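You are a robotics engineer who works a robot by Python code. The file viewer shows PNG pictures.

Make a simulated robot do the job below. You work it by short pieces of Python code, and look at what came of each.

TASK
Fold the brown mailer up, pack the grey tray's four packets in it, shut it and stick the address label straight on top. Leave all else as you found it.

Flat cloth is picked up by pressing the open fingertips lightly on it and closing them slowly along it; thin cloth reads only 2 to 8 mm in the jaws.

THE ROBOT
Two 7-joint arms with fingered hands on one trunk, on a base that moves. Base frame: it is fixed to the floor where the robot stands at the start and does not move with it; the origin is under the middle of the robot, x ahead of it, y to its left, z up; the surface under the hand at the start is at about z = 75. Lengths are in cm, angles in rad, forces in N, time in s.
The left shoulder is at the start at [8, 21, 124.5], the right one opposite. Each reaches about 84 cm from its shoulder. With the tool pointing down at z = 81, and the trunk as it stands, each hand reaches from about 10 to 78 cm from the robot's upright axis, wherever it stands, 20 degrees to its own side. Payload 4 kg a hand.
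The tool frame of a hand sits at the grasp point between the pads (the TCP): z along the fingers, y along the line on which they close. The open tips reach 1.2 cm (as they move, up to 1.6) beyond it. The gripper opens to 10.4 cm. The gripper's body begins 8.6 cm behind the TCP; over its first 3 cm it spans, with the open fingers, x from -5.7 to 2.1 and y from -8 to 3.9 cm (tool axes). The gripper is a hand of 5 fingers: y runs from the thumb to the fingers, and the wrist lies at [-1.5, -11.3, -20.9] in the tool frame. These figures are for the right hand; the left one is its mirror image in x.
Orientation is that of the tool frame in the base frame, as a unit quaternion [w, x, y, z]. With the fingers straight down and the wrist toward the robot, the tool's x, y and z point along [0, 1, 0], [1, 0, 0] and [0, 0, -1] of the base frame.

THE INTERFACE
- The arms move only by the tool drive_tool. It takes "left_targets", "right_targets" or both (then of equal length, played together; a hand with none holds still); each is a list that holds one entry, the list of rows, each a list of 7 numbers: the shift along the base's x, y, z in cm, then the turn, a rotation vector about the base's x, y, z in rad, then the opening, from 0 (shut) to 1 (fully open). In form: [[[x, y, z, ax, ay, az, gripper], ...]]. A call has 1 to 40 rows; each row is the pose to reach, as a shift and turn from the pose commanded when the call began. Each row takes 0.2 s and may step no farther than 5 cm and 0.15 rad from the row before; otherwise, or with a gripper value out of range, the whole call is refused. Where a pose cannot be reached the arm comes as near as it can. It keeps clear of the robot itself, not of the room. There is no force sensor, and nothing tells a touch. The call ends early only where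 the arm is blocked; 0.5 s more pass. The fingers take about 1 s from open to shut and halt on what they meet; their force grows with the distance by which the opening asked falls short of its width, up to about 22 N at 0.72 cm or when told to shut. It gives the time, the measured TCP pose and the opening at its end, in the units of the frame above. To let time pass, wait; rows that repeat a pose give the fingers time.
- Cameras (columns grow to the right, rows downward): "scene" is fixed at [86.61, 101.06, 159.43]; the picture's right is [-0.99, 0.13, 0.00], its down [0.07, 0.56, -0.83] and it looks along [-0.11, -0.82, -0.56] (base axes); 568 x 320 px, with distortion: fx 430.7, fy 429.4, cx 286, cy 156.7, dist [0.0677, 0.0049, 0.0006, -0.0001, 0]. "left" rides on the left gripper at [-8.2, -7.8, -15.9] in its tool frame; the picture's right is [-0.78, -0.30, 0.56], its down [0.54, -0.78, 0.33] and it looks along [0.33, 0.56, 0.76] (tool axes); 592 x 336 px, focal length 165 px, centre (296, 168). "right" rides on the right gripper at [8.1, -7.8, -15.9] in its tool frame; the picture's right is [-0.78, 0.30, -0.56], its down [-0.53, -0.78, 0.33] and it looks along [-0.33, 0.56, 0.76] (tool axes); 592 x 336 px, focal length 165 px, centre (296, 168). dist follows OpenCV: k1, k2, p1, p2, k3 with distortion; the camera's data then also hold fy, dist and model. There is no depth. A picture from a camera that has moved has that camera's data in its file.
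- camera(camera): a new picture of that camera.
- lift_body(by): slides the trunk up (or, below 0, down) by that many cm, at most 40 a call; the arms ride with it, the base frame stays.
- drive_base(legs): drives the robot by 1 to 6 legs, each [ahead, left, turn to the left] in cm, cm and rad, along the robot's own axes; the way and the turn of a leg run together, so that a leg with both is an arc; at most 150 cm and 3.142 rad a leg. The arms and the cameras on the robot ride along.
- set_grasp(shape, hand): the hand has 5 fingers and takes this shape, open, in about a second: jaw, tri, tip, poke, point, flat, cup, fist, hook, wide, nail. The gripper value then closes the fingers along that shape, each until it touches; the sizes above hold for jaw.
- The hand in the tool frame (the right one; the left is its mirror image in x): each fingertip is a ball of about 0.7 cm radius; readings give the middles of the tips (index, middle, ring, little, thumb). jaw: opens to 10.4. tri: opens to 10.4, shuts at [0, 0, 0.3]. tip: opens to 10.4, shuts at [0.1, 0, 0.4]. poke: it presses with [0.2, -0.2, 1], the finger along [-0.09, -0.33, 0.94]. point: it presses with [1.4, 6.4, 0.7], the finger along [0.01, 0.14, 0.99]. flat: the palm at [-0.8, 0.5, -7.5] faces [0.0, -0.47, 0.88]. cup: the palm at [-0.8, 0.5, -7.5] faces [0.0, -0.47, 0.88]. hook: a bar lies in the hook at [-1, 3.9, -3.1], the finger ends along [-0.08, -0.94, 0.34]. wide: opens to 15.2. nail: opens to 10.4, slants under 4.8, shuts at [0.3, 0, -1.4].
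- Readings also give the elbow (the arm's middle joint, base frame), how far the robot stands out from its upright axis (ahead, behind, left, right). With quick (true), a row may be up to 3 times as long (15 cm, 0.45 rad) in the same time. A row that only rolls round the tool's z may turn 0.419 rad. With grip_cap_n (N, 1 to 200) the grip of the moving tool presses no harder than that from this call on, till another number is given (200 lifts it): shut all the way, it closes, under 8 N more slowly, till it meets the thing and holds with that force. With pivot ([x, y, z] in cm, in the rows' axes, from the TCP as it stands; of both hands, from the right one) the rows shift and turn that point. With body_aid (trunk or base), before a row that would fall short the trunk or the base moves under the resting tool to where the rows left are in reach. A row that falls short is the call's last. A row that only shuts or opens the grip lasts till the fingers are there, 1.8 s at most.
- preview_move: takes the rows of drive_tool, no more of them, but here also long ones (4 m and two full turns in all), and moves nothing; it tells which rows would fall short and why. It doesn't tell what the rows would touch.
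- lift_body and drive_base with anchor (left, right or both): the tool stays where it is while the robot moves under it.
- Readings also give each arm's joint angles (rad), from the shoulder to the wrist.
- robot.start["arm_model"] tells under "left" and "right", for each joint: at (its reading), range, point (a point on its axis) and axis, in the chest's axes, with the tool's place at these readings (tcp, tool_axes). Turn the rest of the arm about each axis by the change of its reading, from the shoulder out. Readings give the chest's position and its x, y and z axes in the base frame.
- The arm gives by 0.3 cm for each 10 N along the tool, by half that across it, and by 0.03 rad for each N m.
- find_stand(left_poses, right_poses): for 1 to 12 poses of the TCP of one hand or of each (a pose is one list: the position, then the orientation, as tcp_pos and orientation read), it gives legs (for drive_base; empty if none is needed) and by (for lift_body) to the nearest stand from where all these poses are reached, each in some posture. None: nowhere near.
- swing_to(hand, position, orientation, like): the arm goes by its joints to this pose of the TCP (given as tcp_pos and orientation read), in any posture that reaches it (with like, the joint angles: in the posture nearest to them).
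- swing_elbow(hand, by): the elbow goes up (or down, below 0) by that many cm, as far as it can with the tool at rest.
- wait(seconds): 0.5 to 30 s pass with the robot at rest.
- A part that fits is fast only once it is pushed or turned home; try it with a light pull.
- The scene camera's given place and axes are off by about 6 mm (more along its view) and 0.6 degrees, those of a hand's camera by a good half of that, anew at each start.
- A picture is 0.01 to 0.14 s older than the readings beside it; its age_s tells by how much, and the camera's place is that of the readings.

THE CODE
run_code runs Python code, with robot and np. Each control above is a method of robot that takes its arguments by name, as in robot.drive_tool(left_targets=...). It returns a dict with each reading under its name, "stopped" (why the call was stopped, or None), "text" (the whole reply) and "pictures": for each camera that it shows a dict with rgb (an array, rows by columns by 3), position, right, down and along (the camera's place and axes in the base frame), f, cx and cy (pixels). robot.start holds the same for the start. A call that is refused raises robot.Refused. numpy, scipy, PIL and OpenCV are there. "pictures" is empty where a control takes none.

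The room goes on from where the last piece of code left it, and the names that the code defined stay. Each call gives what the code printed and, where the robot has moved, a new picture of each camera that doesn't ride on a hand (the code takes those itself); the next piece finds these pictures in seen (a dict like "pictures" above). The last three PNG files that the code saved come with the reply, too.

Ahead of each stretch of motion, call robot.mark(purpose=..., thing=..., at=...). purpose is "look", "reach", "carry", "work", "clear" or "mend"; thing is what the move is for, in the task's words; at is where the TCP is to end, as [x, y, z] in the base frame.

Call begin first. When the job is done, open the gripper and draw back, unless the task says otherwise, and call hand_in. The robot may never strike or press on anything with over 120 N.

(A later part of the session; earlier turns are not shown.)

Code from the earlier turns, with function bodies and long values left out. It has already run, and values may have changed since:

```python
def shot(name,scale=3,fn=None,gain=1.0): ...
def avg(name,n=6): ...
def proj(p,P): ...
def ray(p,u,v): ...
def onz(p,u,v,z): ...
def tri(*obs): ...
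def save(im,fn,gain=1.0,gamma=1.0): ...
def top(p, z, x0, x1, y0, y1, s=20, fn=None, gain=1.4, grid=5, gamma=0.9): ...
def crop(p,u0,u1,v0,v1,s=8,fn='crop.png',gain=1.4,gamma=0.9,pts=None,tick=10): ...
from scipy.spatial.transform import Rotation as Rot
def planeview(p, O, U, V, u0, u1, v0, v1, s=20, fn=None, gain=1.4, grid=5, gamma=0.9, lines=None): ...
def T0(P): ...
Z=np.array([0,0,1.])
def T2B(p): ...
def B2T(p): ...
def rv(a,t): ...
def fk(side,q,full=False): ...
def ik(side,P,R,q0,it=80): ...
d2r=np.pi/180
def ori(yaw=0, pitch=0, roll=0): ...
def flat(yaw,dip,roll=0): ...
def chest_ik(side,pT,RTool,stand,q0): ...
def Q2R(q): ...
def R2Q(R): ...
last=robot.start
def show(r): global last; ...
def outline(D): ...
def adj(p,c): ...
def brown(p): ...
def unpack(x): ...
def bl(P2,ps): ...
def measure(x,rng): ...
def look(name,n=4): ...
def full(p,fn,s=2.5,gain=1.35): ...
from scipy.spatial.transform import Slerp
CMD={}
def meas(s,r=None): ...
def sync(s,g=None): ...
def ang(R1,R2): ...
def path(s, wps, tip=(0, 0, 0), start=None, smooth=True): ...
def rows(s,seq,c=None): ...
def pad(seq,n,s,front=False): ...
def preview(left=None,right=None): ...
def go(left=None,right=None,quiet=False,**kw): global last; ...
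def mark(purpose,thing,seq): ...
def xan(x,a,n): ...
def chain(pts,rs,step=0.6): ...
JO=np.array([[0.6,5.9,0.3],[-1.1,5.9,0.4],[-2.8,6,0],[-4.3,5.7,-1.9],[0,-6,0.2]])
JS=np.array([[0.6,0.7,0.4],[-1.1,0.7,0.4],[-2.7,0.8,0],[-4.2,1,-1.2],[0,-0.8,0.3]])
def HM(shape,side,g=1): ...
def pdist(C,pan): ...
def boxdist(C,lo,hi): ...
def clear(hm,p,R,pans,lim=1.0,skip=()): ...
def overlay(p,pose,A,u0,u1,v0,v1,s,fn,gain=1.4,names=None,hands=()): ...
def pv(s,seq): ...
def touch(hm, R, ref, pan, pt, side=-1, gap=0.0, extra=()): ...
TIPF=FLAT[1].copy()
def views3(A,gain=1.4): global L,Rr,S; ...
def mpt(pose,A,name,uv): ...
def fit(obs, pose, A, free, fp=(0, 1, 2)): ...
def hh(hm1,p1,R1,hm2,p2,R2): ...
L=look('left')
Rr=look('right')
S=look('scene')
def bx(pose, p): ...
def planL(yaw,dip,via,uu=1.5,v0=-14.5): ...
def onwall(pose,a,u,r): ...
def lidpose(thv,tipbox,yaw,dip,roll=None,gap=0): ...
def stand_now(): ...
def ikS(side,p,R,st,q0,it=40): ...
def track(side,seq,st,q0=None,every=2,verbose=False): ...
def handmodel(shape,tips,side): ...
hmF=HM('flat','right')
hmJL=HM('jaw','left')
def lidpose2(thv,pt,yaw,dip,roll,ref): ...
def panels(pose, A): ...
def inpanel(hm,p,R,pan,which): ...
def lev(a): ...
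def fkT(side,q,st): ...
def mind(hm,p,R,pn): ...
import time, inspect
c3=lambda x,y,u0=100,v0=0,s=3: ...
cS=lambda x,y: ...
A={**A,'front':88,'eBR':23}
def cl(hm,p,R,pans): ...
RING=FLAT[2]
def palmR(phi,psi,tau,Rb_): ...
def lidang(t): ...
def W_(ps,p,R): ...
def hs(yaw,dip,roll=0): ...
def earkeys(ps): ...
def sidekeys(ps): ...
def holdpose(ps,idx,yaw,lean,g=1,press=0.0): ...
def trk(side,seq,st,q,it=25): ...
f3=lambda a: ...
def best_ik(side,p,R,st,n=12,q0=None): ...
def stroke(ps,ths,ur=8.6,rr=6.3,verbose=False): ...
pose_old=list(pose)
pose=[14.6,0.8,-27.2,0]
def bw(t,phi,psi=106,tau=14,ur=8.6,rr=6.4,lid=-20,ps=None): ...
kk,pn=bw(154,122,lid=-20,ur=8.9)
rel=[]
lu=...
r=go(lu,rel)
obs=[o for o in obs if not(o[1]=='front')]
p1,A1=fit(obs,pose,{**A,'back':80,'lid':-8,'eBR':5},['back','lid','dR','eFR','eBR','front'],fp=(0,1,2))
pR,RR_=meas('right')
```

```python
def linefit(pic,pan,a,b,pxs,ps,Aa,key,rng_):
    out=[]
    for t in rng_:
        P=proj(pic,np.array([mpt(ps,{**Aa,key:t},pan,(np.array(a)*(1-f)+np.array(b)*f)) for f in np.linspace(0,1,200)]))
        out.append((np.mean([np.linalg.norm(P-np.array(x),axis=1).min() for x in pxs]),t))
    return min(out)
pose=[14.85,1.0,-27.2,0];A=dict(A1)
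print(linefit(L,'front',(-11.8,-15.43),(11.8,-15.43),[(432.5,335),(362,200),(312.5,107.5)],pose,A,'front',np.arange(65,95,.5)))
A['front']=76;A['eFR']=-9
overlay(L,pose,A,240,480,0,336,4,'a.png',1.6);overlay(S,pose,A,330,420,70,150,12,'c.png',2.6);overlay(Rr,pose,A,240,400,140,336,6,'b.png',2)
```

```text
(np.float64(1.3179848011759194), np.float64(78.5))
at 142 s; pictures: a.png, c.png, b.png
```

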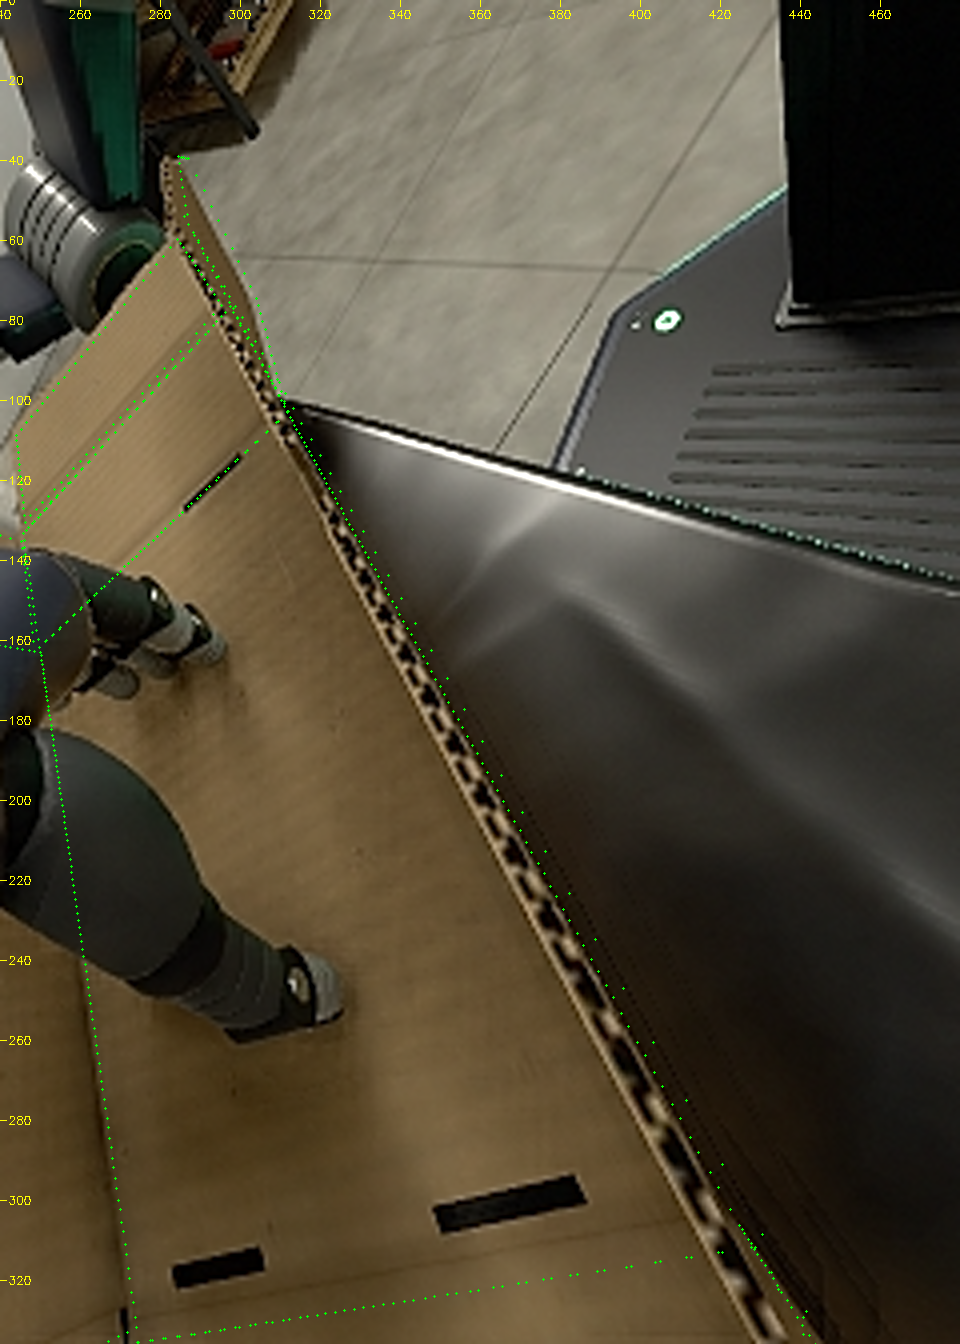

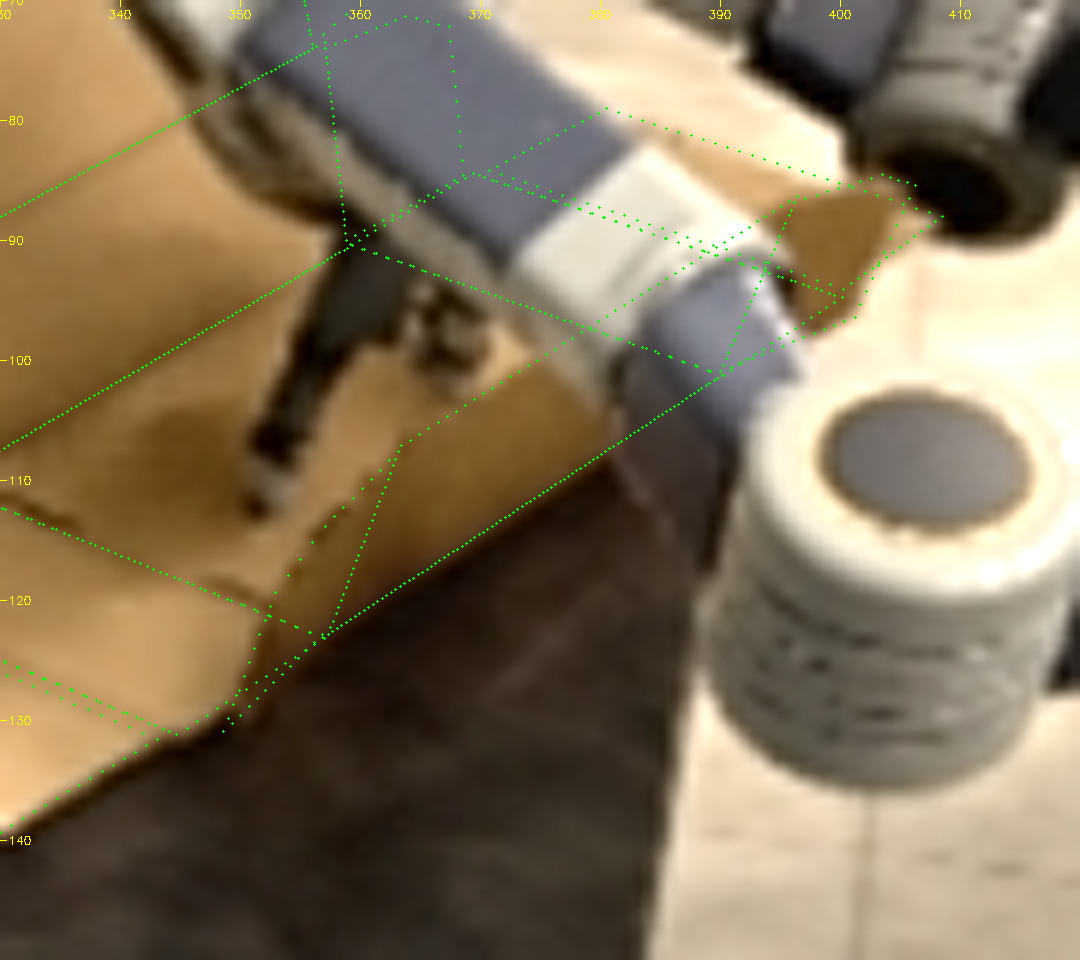

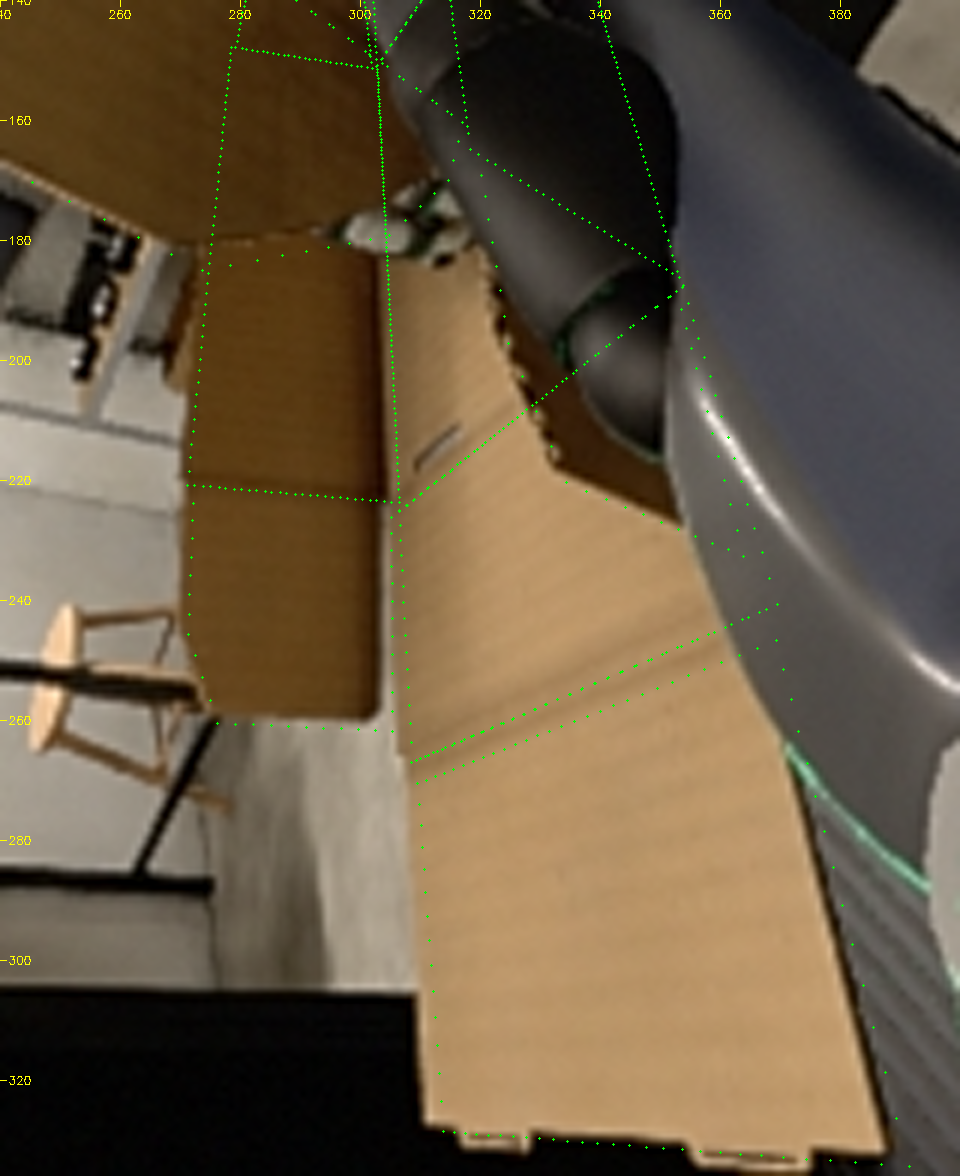

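```python
A['front']=78.5;Rb=rv(Z,pose[2]*d2r)
seq=[]
for t in(78,88,97,104,108,108,104,100,97,94,91,88,85,82,79,76,73):
    seq.append(bw(t,np.interp(t,[68,108],[78,92]),psi=101,tau=12,lid=-4,ur=9.2)[0])
print(pv('right',seq),clear(hmJL,*meas('left'),panels(pose,{**A,'back':104,'lid':-4}),1.5))
mark('work','brown mailer',seq)
r=go(None,seq)
views3({**A,'back':84,'lid':-3})
```

```text
every row is in reach ['base-thumb 0.2', 'table-thumb 0.4']
stopped: None t 147.5
left [13.58 -0.14  1.26] y [ 0.9  -0.43  0.02] z [ 0.06  0.09 -0.99] w 9.13 q [ 0.24  1.48 -1.29  1.2   1.99 -1.5  -1.3 ] elb [-18. -17.  15.]
right [33.4  -0.45 11.23] y [-0.73  0.64 -0.22] z [-0.68 -0.73  0.12] w 0.01 q [ 1.04  0.84 -0.72  1.3   2.19 -1.84  0.62] elb [ 55. -20.  -2.]
left err [ 0.28 -0.01  0.72] 0.018 tips [[-0.58, 5.3, 0.35], [1.07, 5.99, 0.48], [2.8, 5.99, 0.03], [4.43, 5.73, -1.96], [-0.06, -5.64, 0.09]]
right err [ 0.02 -0.2   0.  ] 0.006 tips [[1.2, 9.63, -2.41], [-1.07, 10.58, -2.1], [-3.29, 9.77, -2.37], [-5.5, 7.58, -3.69], [3.97, 5.63, -4.72]]
at 148 s; pictures: scene, a.png, b.png, c.png
```

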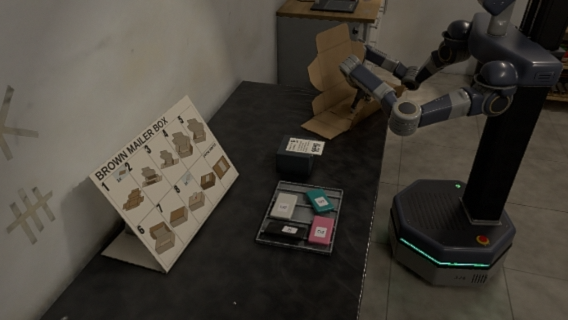

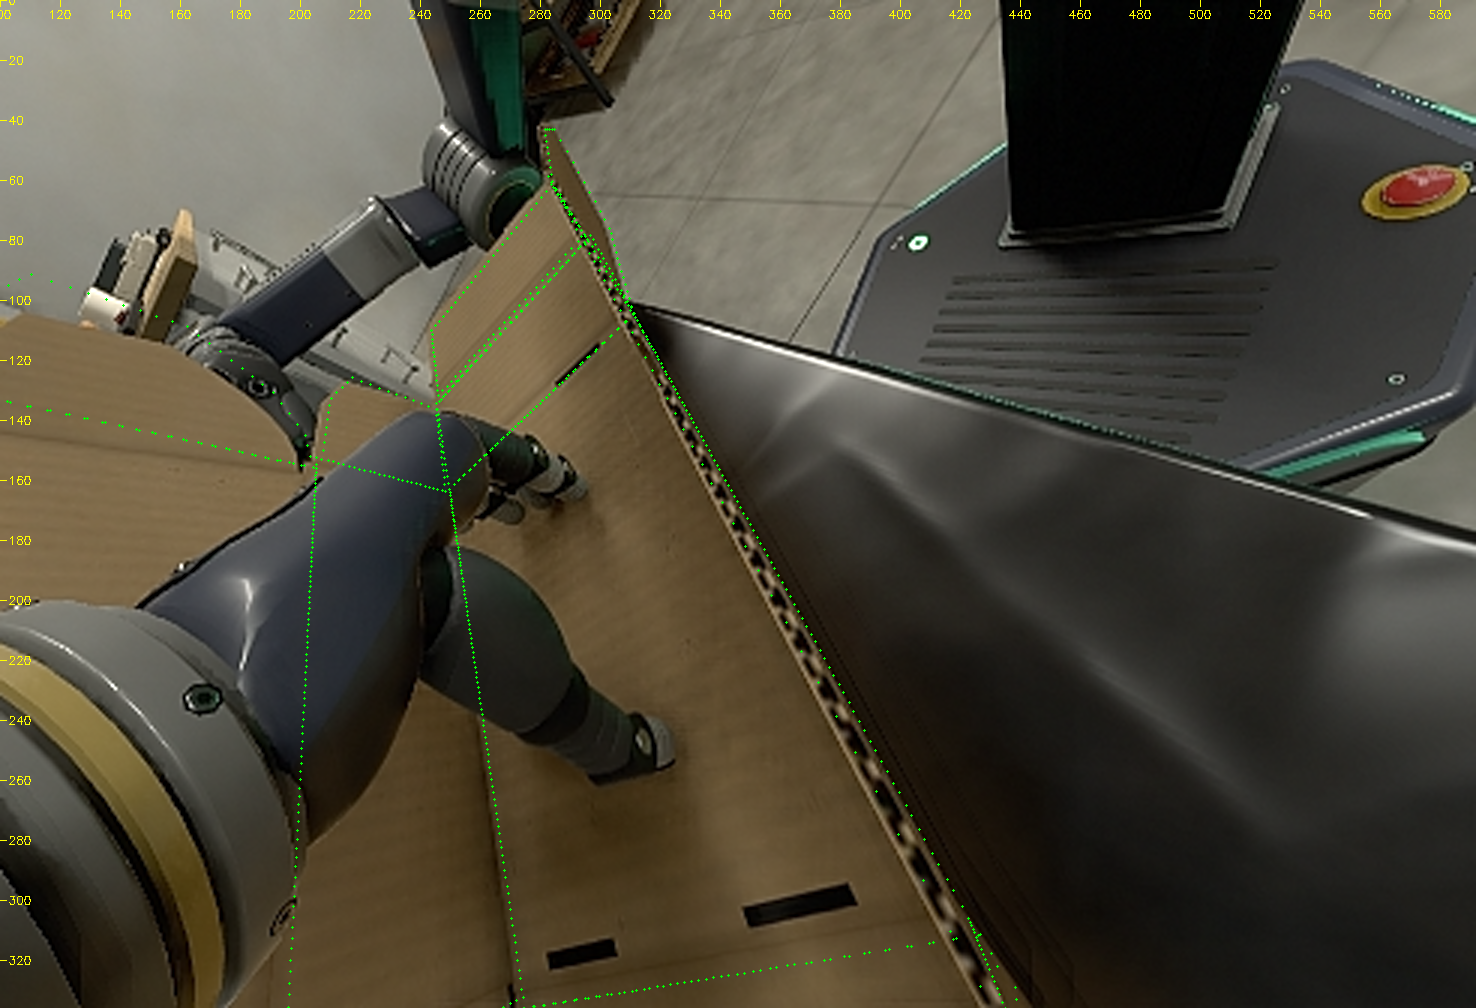

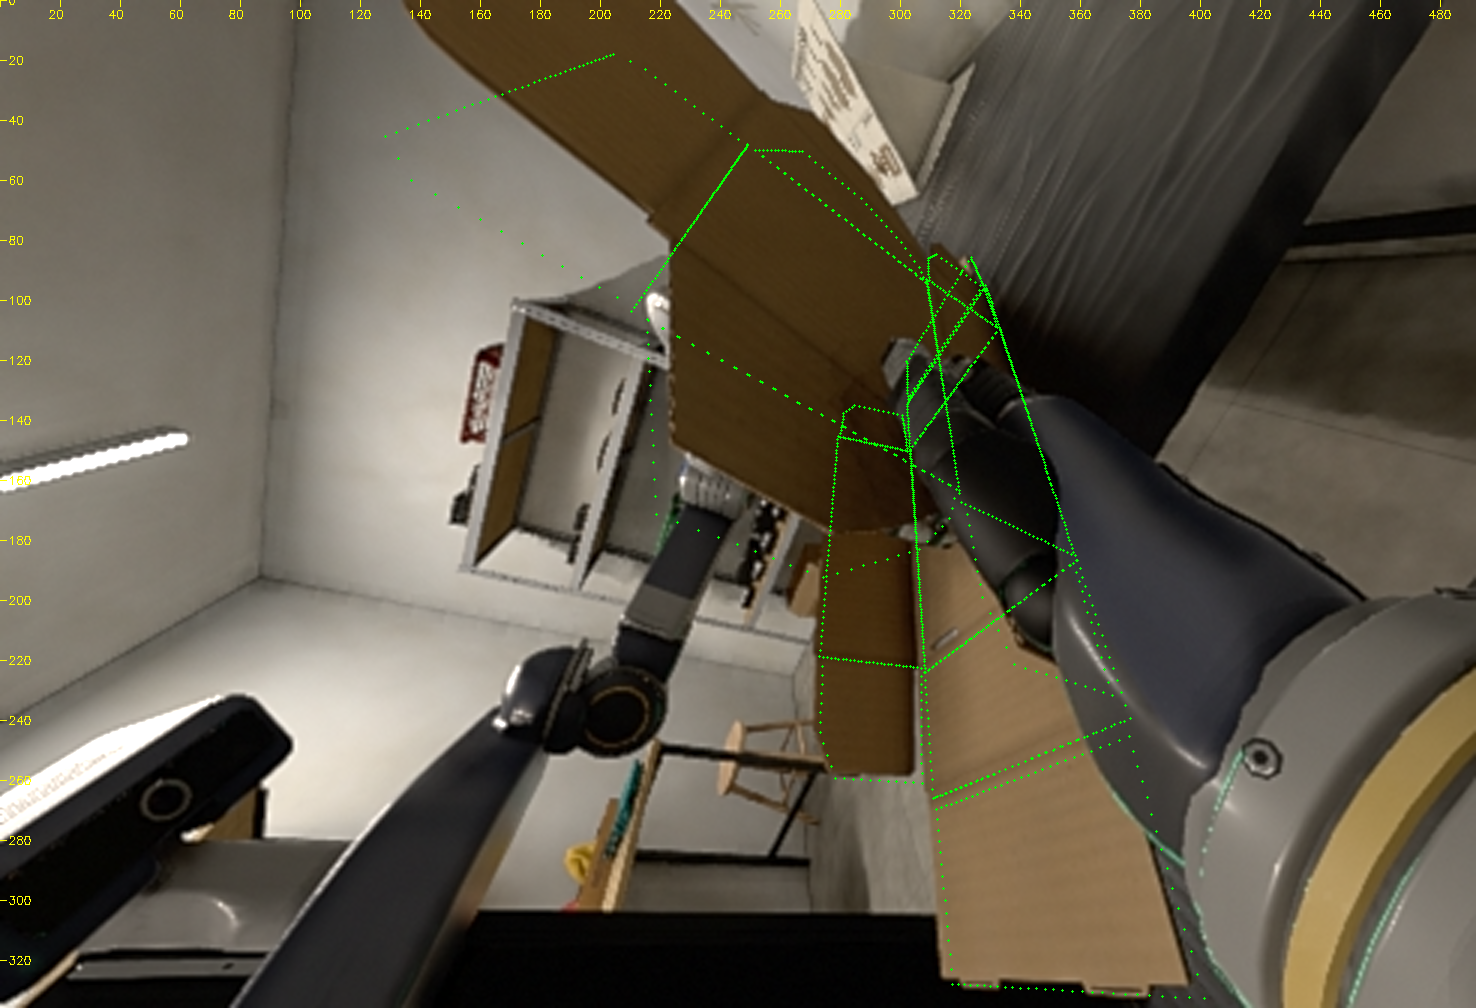

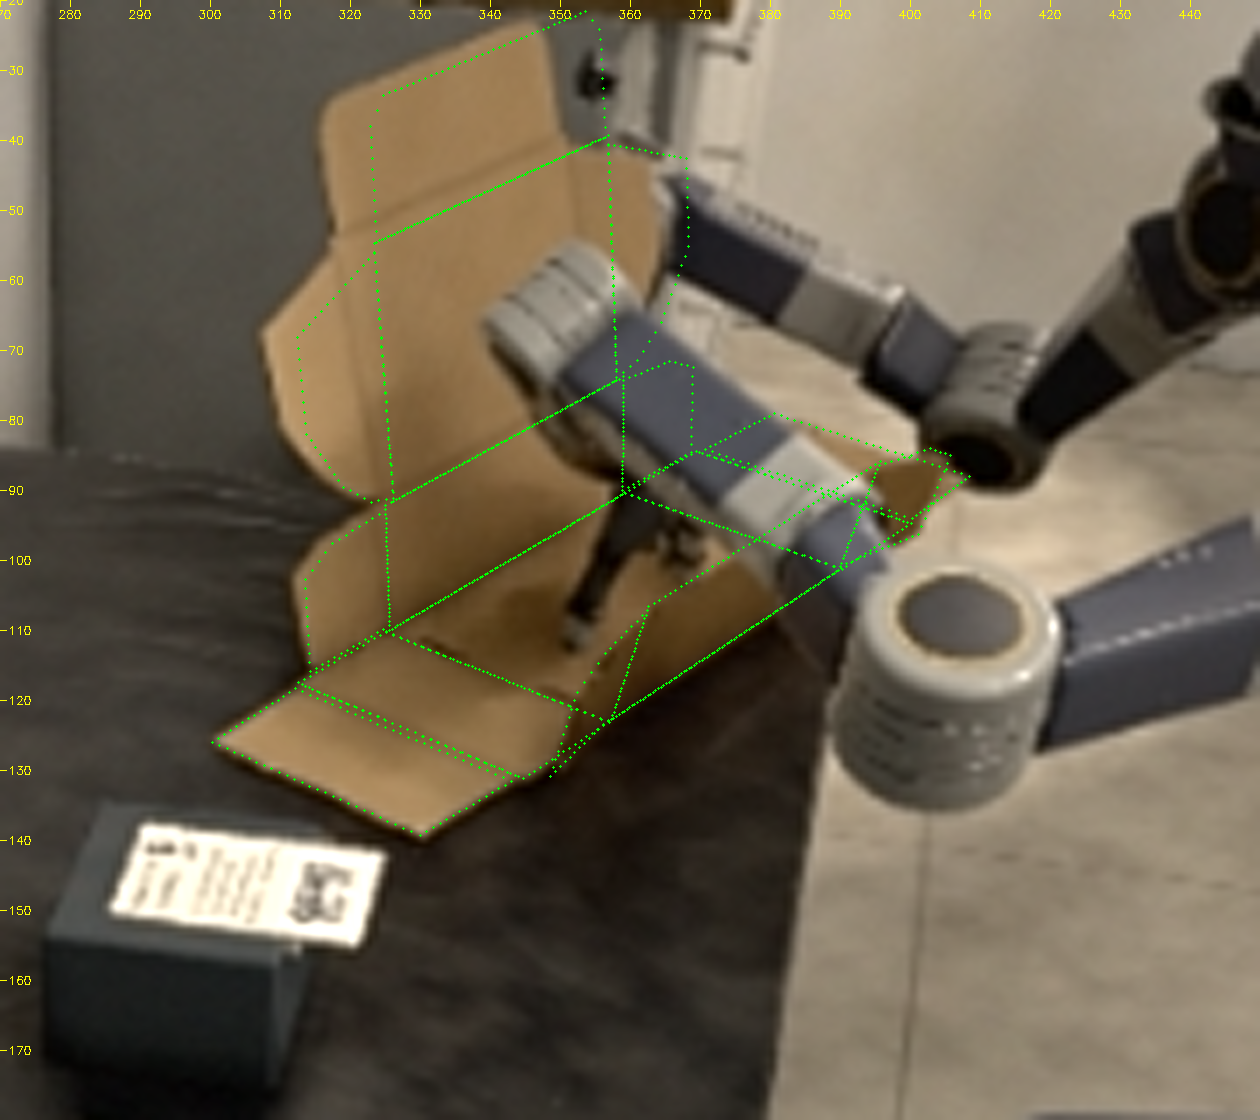

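```python
A.update(back=77,lid=-4,front=78.5,eBR=2,eFR=-9,dR=6)
def earpt(ps,Aa,name,al,rho,r,off=0.82):
    # centre of a fingertip on the outer face of an ear bent by al
    R,t,_=panels(ps,{**Aa,name:al})[name];s=1 if name[-1]=='R' else -1;f=1 if name[1]=='B' else -1
    return R@np.array([s*(11.8+rho),f*(7.7+r),-off])+t
def tipsJ(g,side='right'):
    t=JS+(JO-JS)*g
    if side=='left':t=t*[-1,1,1]
    return t
def backear(ps,Aa,als,dip=30):
    Rb_=rv(Z,ps[2]*d2r);o=[]
    for al in als:
        R=Rb_@hs(np.interp(al,[0,90,150],[88,82,78]),dip,0)
        o.append([earpt(ps,Aa,'eBR',al,5,2.6)-R@RING,R,1.0])
    return o
def frontear(ps,Aa,als):
    Rb_=rv(Z,ps[2]*d2r);o=[]
    for al in als:
        R=Rb_@ori(np.interp(al,[0,90,147],[35,25,10]),0);g=np.interp(al,[0,60,105,147],[0.3,0.55,0.55,0.3])
        o.append([earpt(ps,Aa,'eFR',al,5,4.2)-R@tipsJ(g)[0],R,g])
    return o
def sidepts(sig,beta,rho,ht=4,off=0.82):
    e=lambda a:np.array([np.cos(a*d2r),np.sin(a*d2r)]);n=lambda a:np.array([np.sin(a*d2r),-np.cos(a*d2r)])
    C=np.array([12.1,0]);T2=C+8*e(sig)+0.62*e(sig+beta/2)
    return C+ht*e(sig)+off*n(sig),T2+rho*e(sig+beta)+off*n(sig+beta)
def sidepose(ps,sig,beta,rho,p=None,g=None,ht=4,v=-1.3,yaw=90):
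    tb,fg=sidepts(sig,beta,rho,ht)
    if p is None:
        d=fg-tb;p=np.degrees(np.arctan2(d[1],-d[0]));g=np.clip((np.linalg.norm(d)-1.5)/10.4,0,1)
    R=ori(yaw,p);t=R@tipsJ(g)[1];P=np.array([fg[0]-t[0],v,fg[1]-t[2]])
    o=W_(ps,P,R);o[2]=float(g);return o
def sidekeys(ps): return [sidepose(ps,-8,0,3.5,75,.7),sidepose(ps,20,12,3.5,75,.7),sidepose(ps,50,30,4,75,.7),sidepose(ps,80,45,4.5),sidepose(ps,90,90,5),sidepose(ps,90,135,5),sidepose(ps,90,180,4)]
be=backear(pose,A,[0,50,100,147]);fe=frontear(pose,A,[-10,45,100,147]);sk=sidekeys(pose)
def interp(keys,n=2):
    o=[keys[0]]
    for a,b in zip(keys[:-1],keys[1:]):
        m=max(n,int(ang(a[1],b[1])/0.3)+1)
        for f in np.arange(1,m+1)/m:o.append([a[0]*(1-f)+b[0]*f,Slerp([0,1],Rot.from_matrix([a[1],b[1]]))(f).as_matrix(),1])
    return o
full_=interp(be+fe+sk,1);qR=np.array(last['right_joint angles']);qL=np.array(last['left_joint angles'])
hL=holdpose(pose,(-3,4.4),-15,0,0.85);print(clear(HM('jaw','left',.85),hL[0],hL[1],panels(pose,{**A,'back':90,'front':90}),1.5),len(full_))
t0=time.time();res=[]
for x in(19,26,33):
  for y in(-50,-56):
    for h in(0.22,0.45):
      for z_ in(-24,-14):
        s_=[x,y,h,z_];q=qR
        a=trk('right',interp(be,1),s_,q,15);b=trk('right',interp([be[-1]]+fe,1),s_,a[3],15);c=trk('right',interp([fe[-1]]+sk,1),s_,b[3],15);l=trk('left',[hL],s_,qL,40)
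        print(s_,f3(a),f3(b),f3(c),'L',f3(l))
print(time.time()-t0)
```

```text
['base-middle 0.1', 'front-thumb 1.4', 'back-middle 0.8', 'table-middle 0.3'] 28
[19, -50, 0.22, -24] (0.0, 0.28, 35.0) (1.4, 0.0, 35.0) (24.5, 0.0, 38.0) L (0.0, 0.81, 22.0)
[19, -50, 0.22, -14] (0.0, 0.25, 33.0) (1.1, 0.0, 26.0) (22.1, 0.0, 31.0) L (0.0, 1.03, 26.0)
[19, -50, 0.45, -24] (0.0, 0.05, 26.0) (10.5, 0.0, 26.0) (29.0, 0.0, 37.0) L (0.0, 0.79, 24.0)
[19, -50, 0.45, -14] (1.9, 0.0, 24.0) (0.8, 0.0, 22.0) (0.0, 0.04, 23.0) L (0.0, 0.98, 29.0)
[19, -56, 0.22, -24] (0.0, 0.32, 37.0) (0.0, 0.14, 37.0) (29.8, 0.0, 38.0) L (0.0, 0.79, 25.0)
[19, -56, 0.22, -14] (0.0, 0.35, 37.0) (0.0, 0.11, 29.0) (24.6, 0.0, 31.0) L (0.0, 0.98, 29.0)
[19, -56, 0.45, -24] (0.0, 0.2, 31.0) (1.7, 0.0, 31.0) (27.0, 0.0, 38.0) L (0.0, 0.75, 27.0)
[19, -56, 0.45, -14] (0.0, 0.17, 30.0) (0.0, 0.06, 24.0) (0.0, 0.07, 24.0) L (0.0, 0.63, 32.0)
[26, -50, 0.22, -24] (0.0, 0.39, 38.0) (0.0, 0.17, 38.0) (15.8, 0.0, 36.0) L (0.0, 0.83, 24.0)
[26, -50, 0.22, -14] (0.0, 0.37, 36.0) (2.1, 0.0, 22.0) (15.6, 0.0, 22.0) L (0.0, 1.05, 28.0)
[26, -50, 0.45, -24] (0.0, 0.17, 30.0) (0.5, 0.0, 30.0) (33.8, 0.0, 33.0) L (0.0, 0.81, 25.0)
[26, -50, 0.45, -14] (0.0, 0.01, 28.0) (0.0, 0.09, 28.0) (0.0, 0.1, 32.0) L (0.0, 1.0, 30.0)
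[26, -56, 0.22, -24] (0.0, 0.44, 39.0) (0.0, 0.29, 38.0) (14.3, 0.0, 38.0) L (0.0, 0.81, 26.0)
[26, -56, 0.22, -14] (0.0, 0.46, 39.0) (0.0, 0.18, 32.0) (15.1, 0.0, 35.0) L (0.0, 1.0, 30.0)
[26, -56, 0.45, -24] (0.0, 0.3, 34.0) (0.0, 0.12, 34.0) (17.5, 0.0, 38.0) L (0.0, 0.77, 28.0)
[26, -56, 0.45, -14] (0.0, 0.29, 33.0) (0.0, 0.17, 33.0) (41.1, 0.0, 39.0) L (0.0, 0.65, 32.0)
[33, -50, 0.22, -24] (0.0, 0.52, 41.0) (0.0, 0.28, 38.0) (19.4, 0.0, 36.0) L (0.0, 0.85, 25.0)
[33, -50, 0.22, -14] (0.0, 0.51, 40.0) (0.0, 0.03, 31.0) (15.4, 0.0, 36.0) L (0.0, 1.06, 29.0)
[33, -50, 0.45, -24] (0.0, 0.33, 35.0) (0.0, 0.17, 35.0) (25.8, 0.0, 33.0) L (0.0, 0.83, 27.0)
[33, -50, 0.45, -14] (0.0, 0.17, 32.0) (0.0, 0.25, 32.0) (0.0, 0.03, 26.0) L (0.0, 1.0, 31.0)
[33, -56, 0.22, -24] (0.0, 0.57, 41.0) (0.0, 0.31, 37.0) (7.8, 0.0, 38.0) L (0.0, 0.83, 27.0)
[33, -56, 0.22, -14] (0.0, 0.59, 42.0) (0.0, 0.23, 35.0) (10.0, 0.0, 37.0) L (0.0, 0.95, 31.0)
[33, -56, 0.45, -24] (0.0, 0.43, 38.0) (0.0, 0.29, 38.0) (12.9, 0.0, 37.0) L (0.0, 0.71, 29.0)
[33, -56, 0.45, -14] (0.0, 0.42, 37.0) (0.9, 0.0, 23.0) (0.0, 0.01, 23.0) L (0.0, 0.59, 33.0)
8.585814476013184
at 148 s; pictures: none, as the robot has not moved
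```

```python
def sidekeys(ps): return [sidepose(ps,-14,0,5.6,50,.75),sidepose(ps,15,12,5.4,52,.75),sidepose(ps,50,35,5,55,.75),sidepose(ps,88,62,5),sidepose(ps,90,90,5),sidepose(ps,90,135,5),sidepose(ps,90,180,4)]
sk=sidekeys(pose)
t0=time.time()
for x,y in((26,-56),(33,-54),(33,-60),(40,-54),(40,-60)):
    for h in(0.1,0.22,0.4):
      for z_ in(-28,-20,-12):
        s_=[x,y,h,z_];q=qR
        a=trk('right',interp(be,1),s_,q,15);b=trk('right',interp([be[-1]]+fe,1),s_,a[3],15);c=trk('right',interp([fe[-1]]+sk,1),s_,b[3],15);l=trk('left',[hL],s_,qL,40)
        if c[0]<3:print(s_,f3(a),f3(b),f3(c),'L',f3(l),l[3][3].round(2))
print(time.time()-t0)
```

```text
[26, -56, 0.1, -20] (0.0, 0.49, 40.0) (0.0, 0.35, 38.0) (0.0, 0.0, 38.0) L (0.0, 0.9, 26.0) 1.25
[26, -56, 0.1, -12] (0.0, 0.52, 41.0) (0.0, 0.19, 31.0) (0.4, 0.0, 33.0) L (0.0, 1.07, 30.0) 1.14
[26, -56, 0.4, -12] (0.0, 0.33, 35.0) (0.0, 0.21, 35.0) (0.0, 0.21, 26.0) L (0.0, 0.69, 33.0) 0.73
[33, -60, 0.1, -28] (0.0, 0.59, 42.0) (0.0, 0.33, 36.0) (0.0, 0.03, 36.0) L (0.0, 0.75, 26.0) 1.01
[33, -60, 0.1, -20] (0.0, 0.63, 42.0) (0.0, 0.38, 37.0) (0.0, 0.12, 38.0) L (0.0, 0.89, 29.0) 0.98
[33, -60, 0.1, -12] (0.0, 0.66, 43.0) (0.0, 0.36, 35.0) (0.0, 0.04, 36.0) L (0.0, 0.82, 32.0) 0.86
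[33, -60, 0.22, -28] (0.0, 0.56, 41.0) (0.0, 0.31, 36.0) (2.6, 0.0, 36.0) L (0.0, 0.73, 27.0) 0.84
[33, -60, 0.22, -20] (0.0, 0.59, 42.0) (0.0, 0.36, 37.0) (0.0, 0.01, 38.0) L (0.0, 0.77, 30.0) 0.81
[40, -60, 0.1, -28] (0.0, 0.72, 43.0) (0.0, 0.33, 35.0) (0.0, 0.04, 36.0) L (0.0, 0.75, 27.0) 0.89
[40, -60, 0.1, -20] (0.0, 0.76, 44.0) (0.0, 0.4, 37.0) (0.0, 0.03, 37.0) L (0.0, 0.82, 30.0) 0.86
[40, -60, 0.22, -28] (0.0, 0.69, 43.0) (0.0, 0.31, 36.0) (2.3, 0.0, 36.0) L (0.0, 0.68, 28.0) 0.72
[40, -60, 0.22, -20] (0.0, 0.73, 44.0) (0.0, 0.37, 37.0) (2.0, 0.0, 37.0) L (0.0, 0.64, 31.0) 0.68
20.132312297821045
at 148 s; pictures: none, as the robot has not moved
```

```python
for s_ in([26,-56,0.4,-12],[33,-60,0.1,-20],[30,-58,0.35,-12],[32,-57,0.45,-14],[24,-58,0.35,-10]):
    q=qR;print(s_)
    a=trk('right',interp(be,1),s_,q,15);b=trk('right',interp([be[-1]]+fe,1),s_,a[3],15);q=b[3];print('  ',a[3].round(2),b[3].round(2),f3(trk('left',[hL],s_,qL,40)))
    prev=fe[-1]
    for k in sk:
        c=trk('right',interp([prev,k],1)[1:],s_,q,15);q=c[3];prev=k;print('     ',q.round(2),f3(c),fkT('right',q,s_)[2][3].round(0))
```

```text
[26, -56, 0.4, -12]
   [ 1.29  0.36 -0.98  1.63  1.33 -1.41  0.62] [ 1.66 -0.77 -1.74  1.83 -1.13 -1.31  0.54] (0.0, 0.69, 33.0)
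      [-0.59 -0.32  1.32  1.15  1.87 -1.55 -2.04] (0.0, 0.45, 41.0) [ 49. -47.   9.]
      [-0.43 -0.38  1.2   1.45  1.92 -1.53 -1.81] (0.0, 0.48, 45.0) [ 49. -50.  10.]
      [-0.38 -0.3   1.07  1.7   1.87 -1.37 -1.59] (0.0, 0.64, 43.0) [ 48. -49.   9.]
      [-0.43 -0.11  0.89  1.63  1.75 -1.15 -1.62] (0.0, 0.86, 38.0) [ 44. -45.   8.]
      [-0.48  0.    0.93  1.77  1.24 -1.22 -1.26] (0.0, 0.79, 35.0) [ 42. -42.   8.]
      [-0.42  0.27  0.8   1.83  0.56 -1.56 -0.97] (0.0, 0.45, 28.0) [ 36. -37.   8.]
      [-0.36  0.37  0.67  1.8   0.32 -1.72 -0.91] (0.0, 0.28, 26.0) [ 35. -35.   9.]
[33, -60, 0.1, -20]
   [ 0.52  0.88 -1.03  1.35  1.55 -1.04  0.91] [-0.15  1.56 -1.68  1.27  0.97 -1.63  1.84] (0.0, 0.89, 29.0)
      [ 1.6   0.58 -1.89  1.41 -0.79  0.86  1.21] (0.0, 0.26, 40.0) [ 70. -51.   5.]
      [ 1.58  0.74 -1.89  1.64 -0.71  0.73  1.35] (0.0, 0.29, 61.0) [ 74. -50.   8.]
      [ 1.27  0.8  -1.71  1.73 -0.73  0.48  1.53] (0.0, 0.6, 57.0) [ 74. -43.   9.]
      [ 0.78  0.72 -1.43  1.5  -0.72  0.36  1.46] (0.0, 1.07, 47.0) [ 67. -36.   7.]
      [ 0.66  1.28 -1.78  1.55 -0.62  0.05  1.89] (0.0, 0.78, 49.0) [ 70. -27.  21.]
      [ 0.25  1.92 -2.31  1.44 -0.15  0.13  2.19] (0.0, 0.25, 53.0) [ 59. -23.  41.]
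      [ 0.11  2.01 -2.45  1.35 -0.37  0.35  2.56] (0.0, 0.12, 53.0) [ 54. -24.  44.]
[30, -58, 0.35, -12]
   [ 1.09  0.51 -1.07  1.53  1.4  -1.19  0.69] [ 0.2   0.76 -1.15  1.61  0.04 -1.92  1.5 ] (0.0, 0.6, 33.0)
      [ 1.41  1.11 -2.57  1.24 -2.32 -1.15  3.  ] (17.4, 0.0, 33.0) [ 72. -31.  26.]
      [ 1.44  1.33 -2.57  1.52 -2.25 -1.12  3.  ] (15.6, 0.0, 60.0) [ 74. -31.  32.]
      [ 1.25  1.46 -2.57  1.7  -1.98 -1.05  3.  ] (6.9, 0.0, 59.0) [ 71. -26.  36.]
      [ 0.99  1.32 -2.45  1.55 -1.81 -0.94  3.  ] (1.4, 0.0, 51.0) [ 65. -20.  32.]
      [ 1.02  1.39 -2.27  1.68 -1.7  -0.43  2.99] (0.8, 0.0, 52.0) [ 67. -21.  33.]
      [ 0.73  1.72 -2.31  1.69 -0.41 -0.1   2.15] (0.0, 0.25, 53.0) [ 59. -17.  43.]
      [ 0.49  1.93 -2.53  1.65 -0.07  0.02  2.13] (0.0, 0.03, 56.0) [ 52. -16.  50.]
[32, -57, 0.45, -14]
   [ 1.19  0.4  -1.    1.67  1.29 -1.28  0.77] [ 0.11  0.63 -0.89  1.69 -0.18 -2.01  1.36] (0.0, 0.51, 33.0)
      [-1.33 -1.02  0.56  1.33  0.36  0.99  0.31] (0.0, 0.06, 32.0) [ 73. -36.  21.]
      [-1.08 -1.07  0.73  1.62  0.01  0.86  0.62] (0.0, 0.09, 61.0) [ 74. -43.  22.]
      [-1.1  -0.95  0.93  1.82 -0.22  0.62  0.91] (0.0, 0.2, 58.0) [ 72. -43.  19.]
      [-1.44 -0.68  1.15  1.69 -0.38  0.44  0.99] (0.0, 0.43, 48.0) [ 66. -36.  13.]
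      [-1.74 -1.05  1.15  1.81 -0.5   0.05  1.44] (0.0, 0.1, 49.0) [ 70. -27.  21.]
      [-1.87 -1.12  1.41  1.82  1.02 -0.67  0.1 ] (7.4, 0.0, 49.0) [ 69. -24.  23.]
      [-1.87 -0.99  1.63  1.8   0.99 -1.1   0.04] (13.3, 0.0, 46.0) [ 67. -25.  19.]
[24, -58, 0.35, -10]
   [ 1.24  0.48 -1.06  1.47  1.46 -1.31  0.54] [ 1.71 -0.75 -1.71  1.77 -1.07 -1.24  0.49] (0.0, 0.57, 34.0)
      [ 0.47  0.17  0.86  0.96  1.16 -1.92 -2.12] (0.0, 0.09, 32.0) [ 40. -39.  10.]
      [ 0.4   0.07  0.79  1.29  1.42 -1.91 -1.82] (0.0, 0.1, 34.0) [ 39. -43.  10.]
      [ 0.21 -0.01  0.68  1.55  1.61 -1.64 -1.6 ] (0.0, 0.37, 37.0) [ 40. -45.  10.]
      [ 0.04  0.04  0.5   1.47  1.66 -1.29 -1.66] (0.0, 0.72, 36.0) [ 40. -44.  10.]
      [ 0.02  0.09  0.46  1.63  1.25 -1.27 -1.35] (0.0, 0.74, 35.0) [ 40. -43.  10.]
      [-0.    0.26  0.32  1.69  0.66 -1.47 -0.98] (0.0, 0.54, 30.0) [ 38. -38.  10.]
      [ 0.01  0.35  0.22  1.67  0.45 -1.62 -0.87] (0.0, 0.39, 28.0) [ 38. -36.  11.]
at 148 s; pictures: none, as the robot has not moved
```

```python
def backear(ps,Aa,als,gap=0.0):
    Rb_=rv(Z,ps[2]*d2r);o=[]
    for al in als:
        R=Rb_@hs(np.interp(al,[0,90,150],[92,86,82]),np.interp(al,[0,60],[24,28]),np.interp(al,[0,90],[8,0]))
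        pn=panels(ps,{**Aa,'eBR':al})
        o.append([touch(hmF,R,RING,pn['eBR'],(16.8,10.4),gap=gap),R,1.0])
    return o
als=np.linspace(2,147,14)
be=backear(pose,A,als);b0=backear(pose,A,[2],1.2)[0]
for al,k_ in zip(als,be):print(round(al),(Rb.T@(k_[0]+k_[1]@RING-[pose[0],pose[1],0])).round(1),clear(hmF,k_[0],k_[1],panels(pose,{**A,'eBR':al}),1.0))
sync('right')
t0_=CMD['right'][0]+CMD['right'][1]@RING;t1_=b0[0]+b0[1]@RING
pre=path('right',[((t0_+t1_)/2+Rb@[0.8,1.0,0.6],palmR(85,106,8,Rb),None,1.5),(t1_,b0[1],None,1.5)],tip=RING)
pn=panels(pose,A)
for i,q in enumerate(pre): print(i,clear(hmF,q[0],q[1],pn,1.0),end=' ')
print();print(pv('right',pre+be))
hL=holdpose(pose,(-3,3.9),-20,0,0.8,0.7)
p,R,g=CMD['left']
lm=path('left',[(p+[0,0,2.3],R,None,1.5),(hL[0]+[0,0,2.8],hL[1],0.8,2),(hL[0]+[0,0,0.9],None,None,1.5),(hL[0],None,None,0.5)])
for i,q in enumerate(lm): print(i,clear(HM('jaw','left',q[2]),q[0],q[1],{k:v for k,v in pn.items() if k!='base'},1.0),end=' ')
print();print(len(lm),len(pre),pv('left',lm),hh(HM('jaw','left',.8),hL[0],hL[1],hmF,*be[-1][:2]),clear(HM('jaw','left',.8),hL[0],hL[1],panels(pose,{**A,'eBR':125,'back':95,'eFR':125}),1.5))
```

```text
2 [16.9  9.8  2.3] ['eBR-index 0.0']
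13 [17.1  9.1  2.4] ['eBR-index 0.0']
24 [17.3  8.4  2.6] ['eBR-index 0.0', 'sR-little 0.9', 'tR-little 0.9', 'iR-little 1.0']
35 [17.4  7.6  2.8] ['eBR-index 0.0', 'tR-little 1.0', 'iR-little 1.0']
47 [17.3  6.7  3. ] ['eBR-index 0.0']
58 [17.   5.8  3.2] ['eBR-index 0.0']
69 [16.5  4.8  3.4] ['eBR-index 0.0']
80 [15.6  4.   3.6] ['eBR-index 0.0']
91 [14.5  3.4  3.8] ['eBR-middle 0.0']
102 [13.4  3.   3.9] ['eBR-middle 0.0']
114 [12.2  2.8  3.9] ['eBR-middle 0.0']
125 [10.9  3.   3.9] ['eBR-middle 0.0']
136 [9.7 3.4 3.8] ['eBR-middle 0.0']
147 [8.6 4.2 3.6] ['eBR-middle 0.0']
0 ['lid-index 1.0'] 1 [] 2 [] 3 [] 4 [] 5 [] 
every row is in reach
0 [] 1 [] 2 [] 3 [] 4 [] 5 [] 6 [] 7 [] 8 [] 9 [] 10 [] 11 ['table-middle 0.6'] 12 ['table-middle -0.1'] 13 ['table-middle -0.4'] 
14 6 every row is in reach index/middle 7.8 ['base-middle -0.6', 'back-ring 0.6', 'table-middle -0.4']
at 150 s; pictures: scene
```

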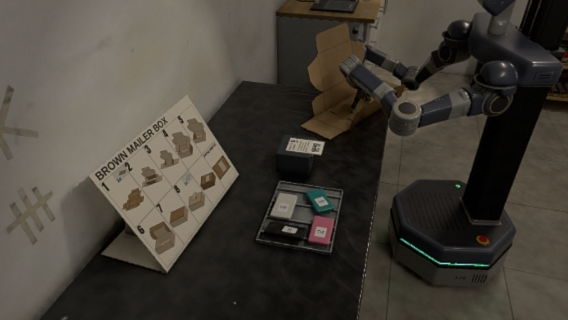

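```python
def backear(ps,Aa,als,gap=0.0):
    Rb_=rv(Z,ps[2]*d2r);o=[]
    for al in als:
        R=Rb_@hs(np.interp(al,[0,60,100,150],[96,90,85,80]),np.interp(al,[0,60],[16,19]),np.interp(al,[0,90],[8,0]))
        pn=panels(ps,{**Aa,'eBR':al})
        o.append([touch(hmF,R,TIPF,pn['eBR'],(11.8+np.interp(al,[0,100,150],[4.6,4.8,6.0]),7.7+np.interp(al,[0,90],[4.6,3.7])),gap=gap),R,1.0])
    return o
als=np.linspace(2,150,14)
be=backear(pose,A,als);b0=backear(pose,A,[2],1.0)[0]
inb=lambda p,ps=None:rv(Z,-(ps or pose)[2]*d2r).dot(np.array(p)-[(ps or pose)[0],(ps or pose)[1],0])
for al,k_ in zip(als,be):print(round(al),inb(k_[0]+k_[1]@TIPF).round(1),clear(hmF,k_[0],k_[1],panels(pose,{**A,'eBR':al}),1.0))
t0_=CMD['right'][0]+CMD['right'][1]@TIPF;t1_=b0[0]+b0[1]@TIPF
pre=path('right',[((t0_+t1_)/2+Rb@[0.8,0.9,0.6],palmR(82,104,9,Rb),None,1.2),(t1_,b0[1],None,1.2)],tip=TIPF)
pn=panels(pose,A)
for i,q in enumerate(pre): print(i,clear(hmF,q[0],q[1],pn,1.0),end=' ')
print();print(pv('right',pre+be))
```

```text
2 [16.4  9.9  4.2] ['eBR-index 0.0']
13 [16.6  8.8  4.3] ['eBR-index 0.0', 'sR-little 1.0', 'tR-little 0.9', 'iR-little 0.8']
25 [16.5  7.8  4.4] ['eBR-index 0.0', 'sR-little 0.7', 'tR-little 0.4', 'iR-little 0.3']
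36 [16.2  6.8  4.6] ['eBR-index 0.0', 'sR-little 0.7', 'tR-little 0.4', 'iR-little 0.4']
48 [15.7  5.9  4.6] ['eBR-index 0.0', 'sR-little 0.6', 'tR-little 0.6', 'iR-little 0.6']
59 [15.   5.1  4.7] ['eBR-index 0.0', 'sR-little 0.7', 'tR-little 0.7', 'iR-little 1.0']
70 [14.2  4.5  4.7] ['eBR-middle 0.0', 'sR-little 0.7']
82 [13.3  4.1  4.7] ['eBR-middle 0.0', 'sR-little 0.7']
93 [12.4  3.8  4.7] ['eBR-middle 0.0', 'sR-little 0.7']
104 [11.4  3.7  4.7] ['eBR-middle 0.0', 'sR-little 0.7']
116 [10.3  3.6  4.7] ['eBR-middle 0.0', 'sR-little 0.7']
127 [9.2 3.8 4.7] ['eBR-middle 0.0', 'sR-little 0.7']
139 [8.  4.2 4.6] ['base-little 0.7', 'eBR-middle 0.0', 'sR-little 0.6']
150 [7.  4.9 4.4] ['base-little 0.4', 'eBR-middle 0.0', 'sR-little 0.5', 'table-little 0.7']
0 ['lid-index 0.9'] 1 [] 2 [] 3 [] 4 [] 5 [] 6 [] 7 [] 8 [] 
every row is in reach
at 152 s; pictures: scene
```

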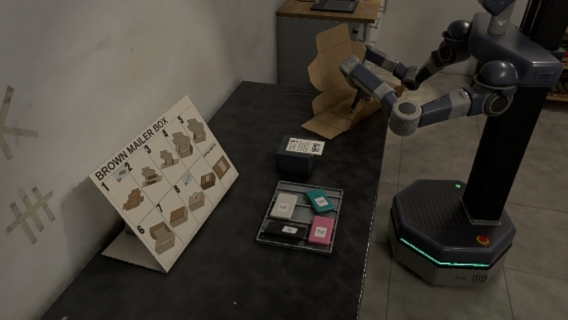

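```python
mark('reach','brown mailer',pre)
r=go(lm,pad(pre,len(lm),'right',front=True),quiet=True)
print((meas('left')[0]-CMD['left'][0]).round(2),r['left_fingertips'])
mark('work','brown mailer',be)
r=go(None,be)
views3({**A,'eBR':145})
```

```text
[0.14 0.29 0.86] [[-0.4, 5.21, 0.34], [1.09, 4.75, 0.28], [2.7, 5.0, 0.0], [4.21, 4.64, -1.4], [-0.01, -5.0, 0.36]]
stopped: None t 159.5
left [10.17  3.18  1.35] y [0.73 0.68 0.  ] z [ 0.    0.01 -1.  ] w 8.23 q [ 0.48  1.61 -1.47  1.57  1.56 -1.02  0.08] elb [-24. -21.  20.]
right [25.62 -7.58  8.08] y [-0.38  0.88 -0.29] z [-0.89 -0.43 -0.15] w 9.61 q [ 1.52  0.64 -1.11  2.05  1.82 -1.45  0.89] elb [ 55. -31.  -6.]
left err [0.18 0.2  0.77] 0.007 tips [[-0.66, 5.32, 0.51], [1.1, 4.67, 0.29], [2.7, 5.0, 0.0], [4.23, 4.81, -1.48], [-0.01, -4.49, 0.27]]
right err [ 0.13  0.17 -0.05] 0.006 tips [[1.18, 9.62, -2.55], [-1.05, 10.51, -1.93], [-3.29, 9.77, -2.37], [-5.5, 7.58, -3.69], [3.97, 5.63, -4.72]]
at 160 s; pictures: scene, a.png, b.png, c.png
```

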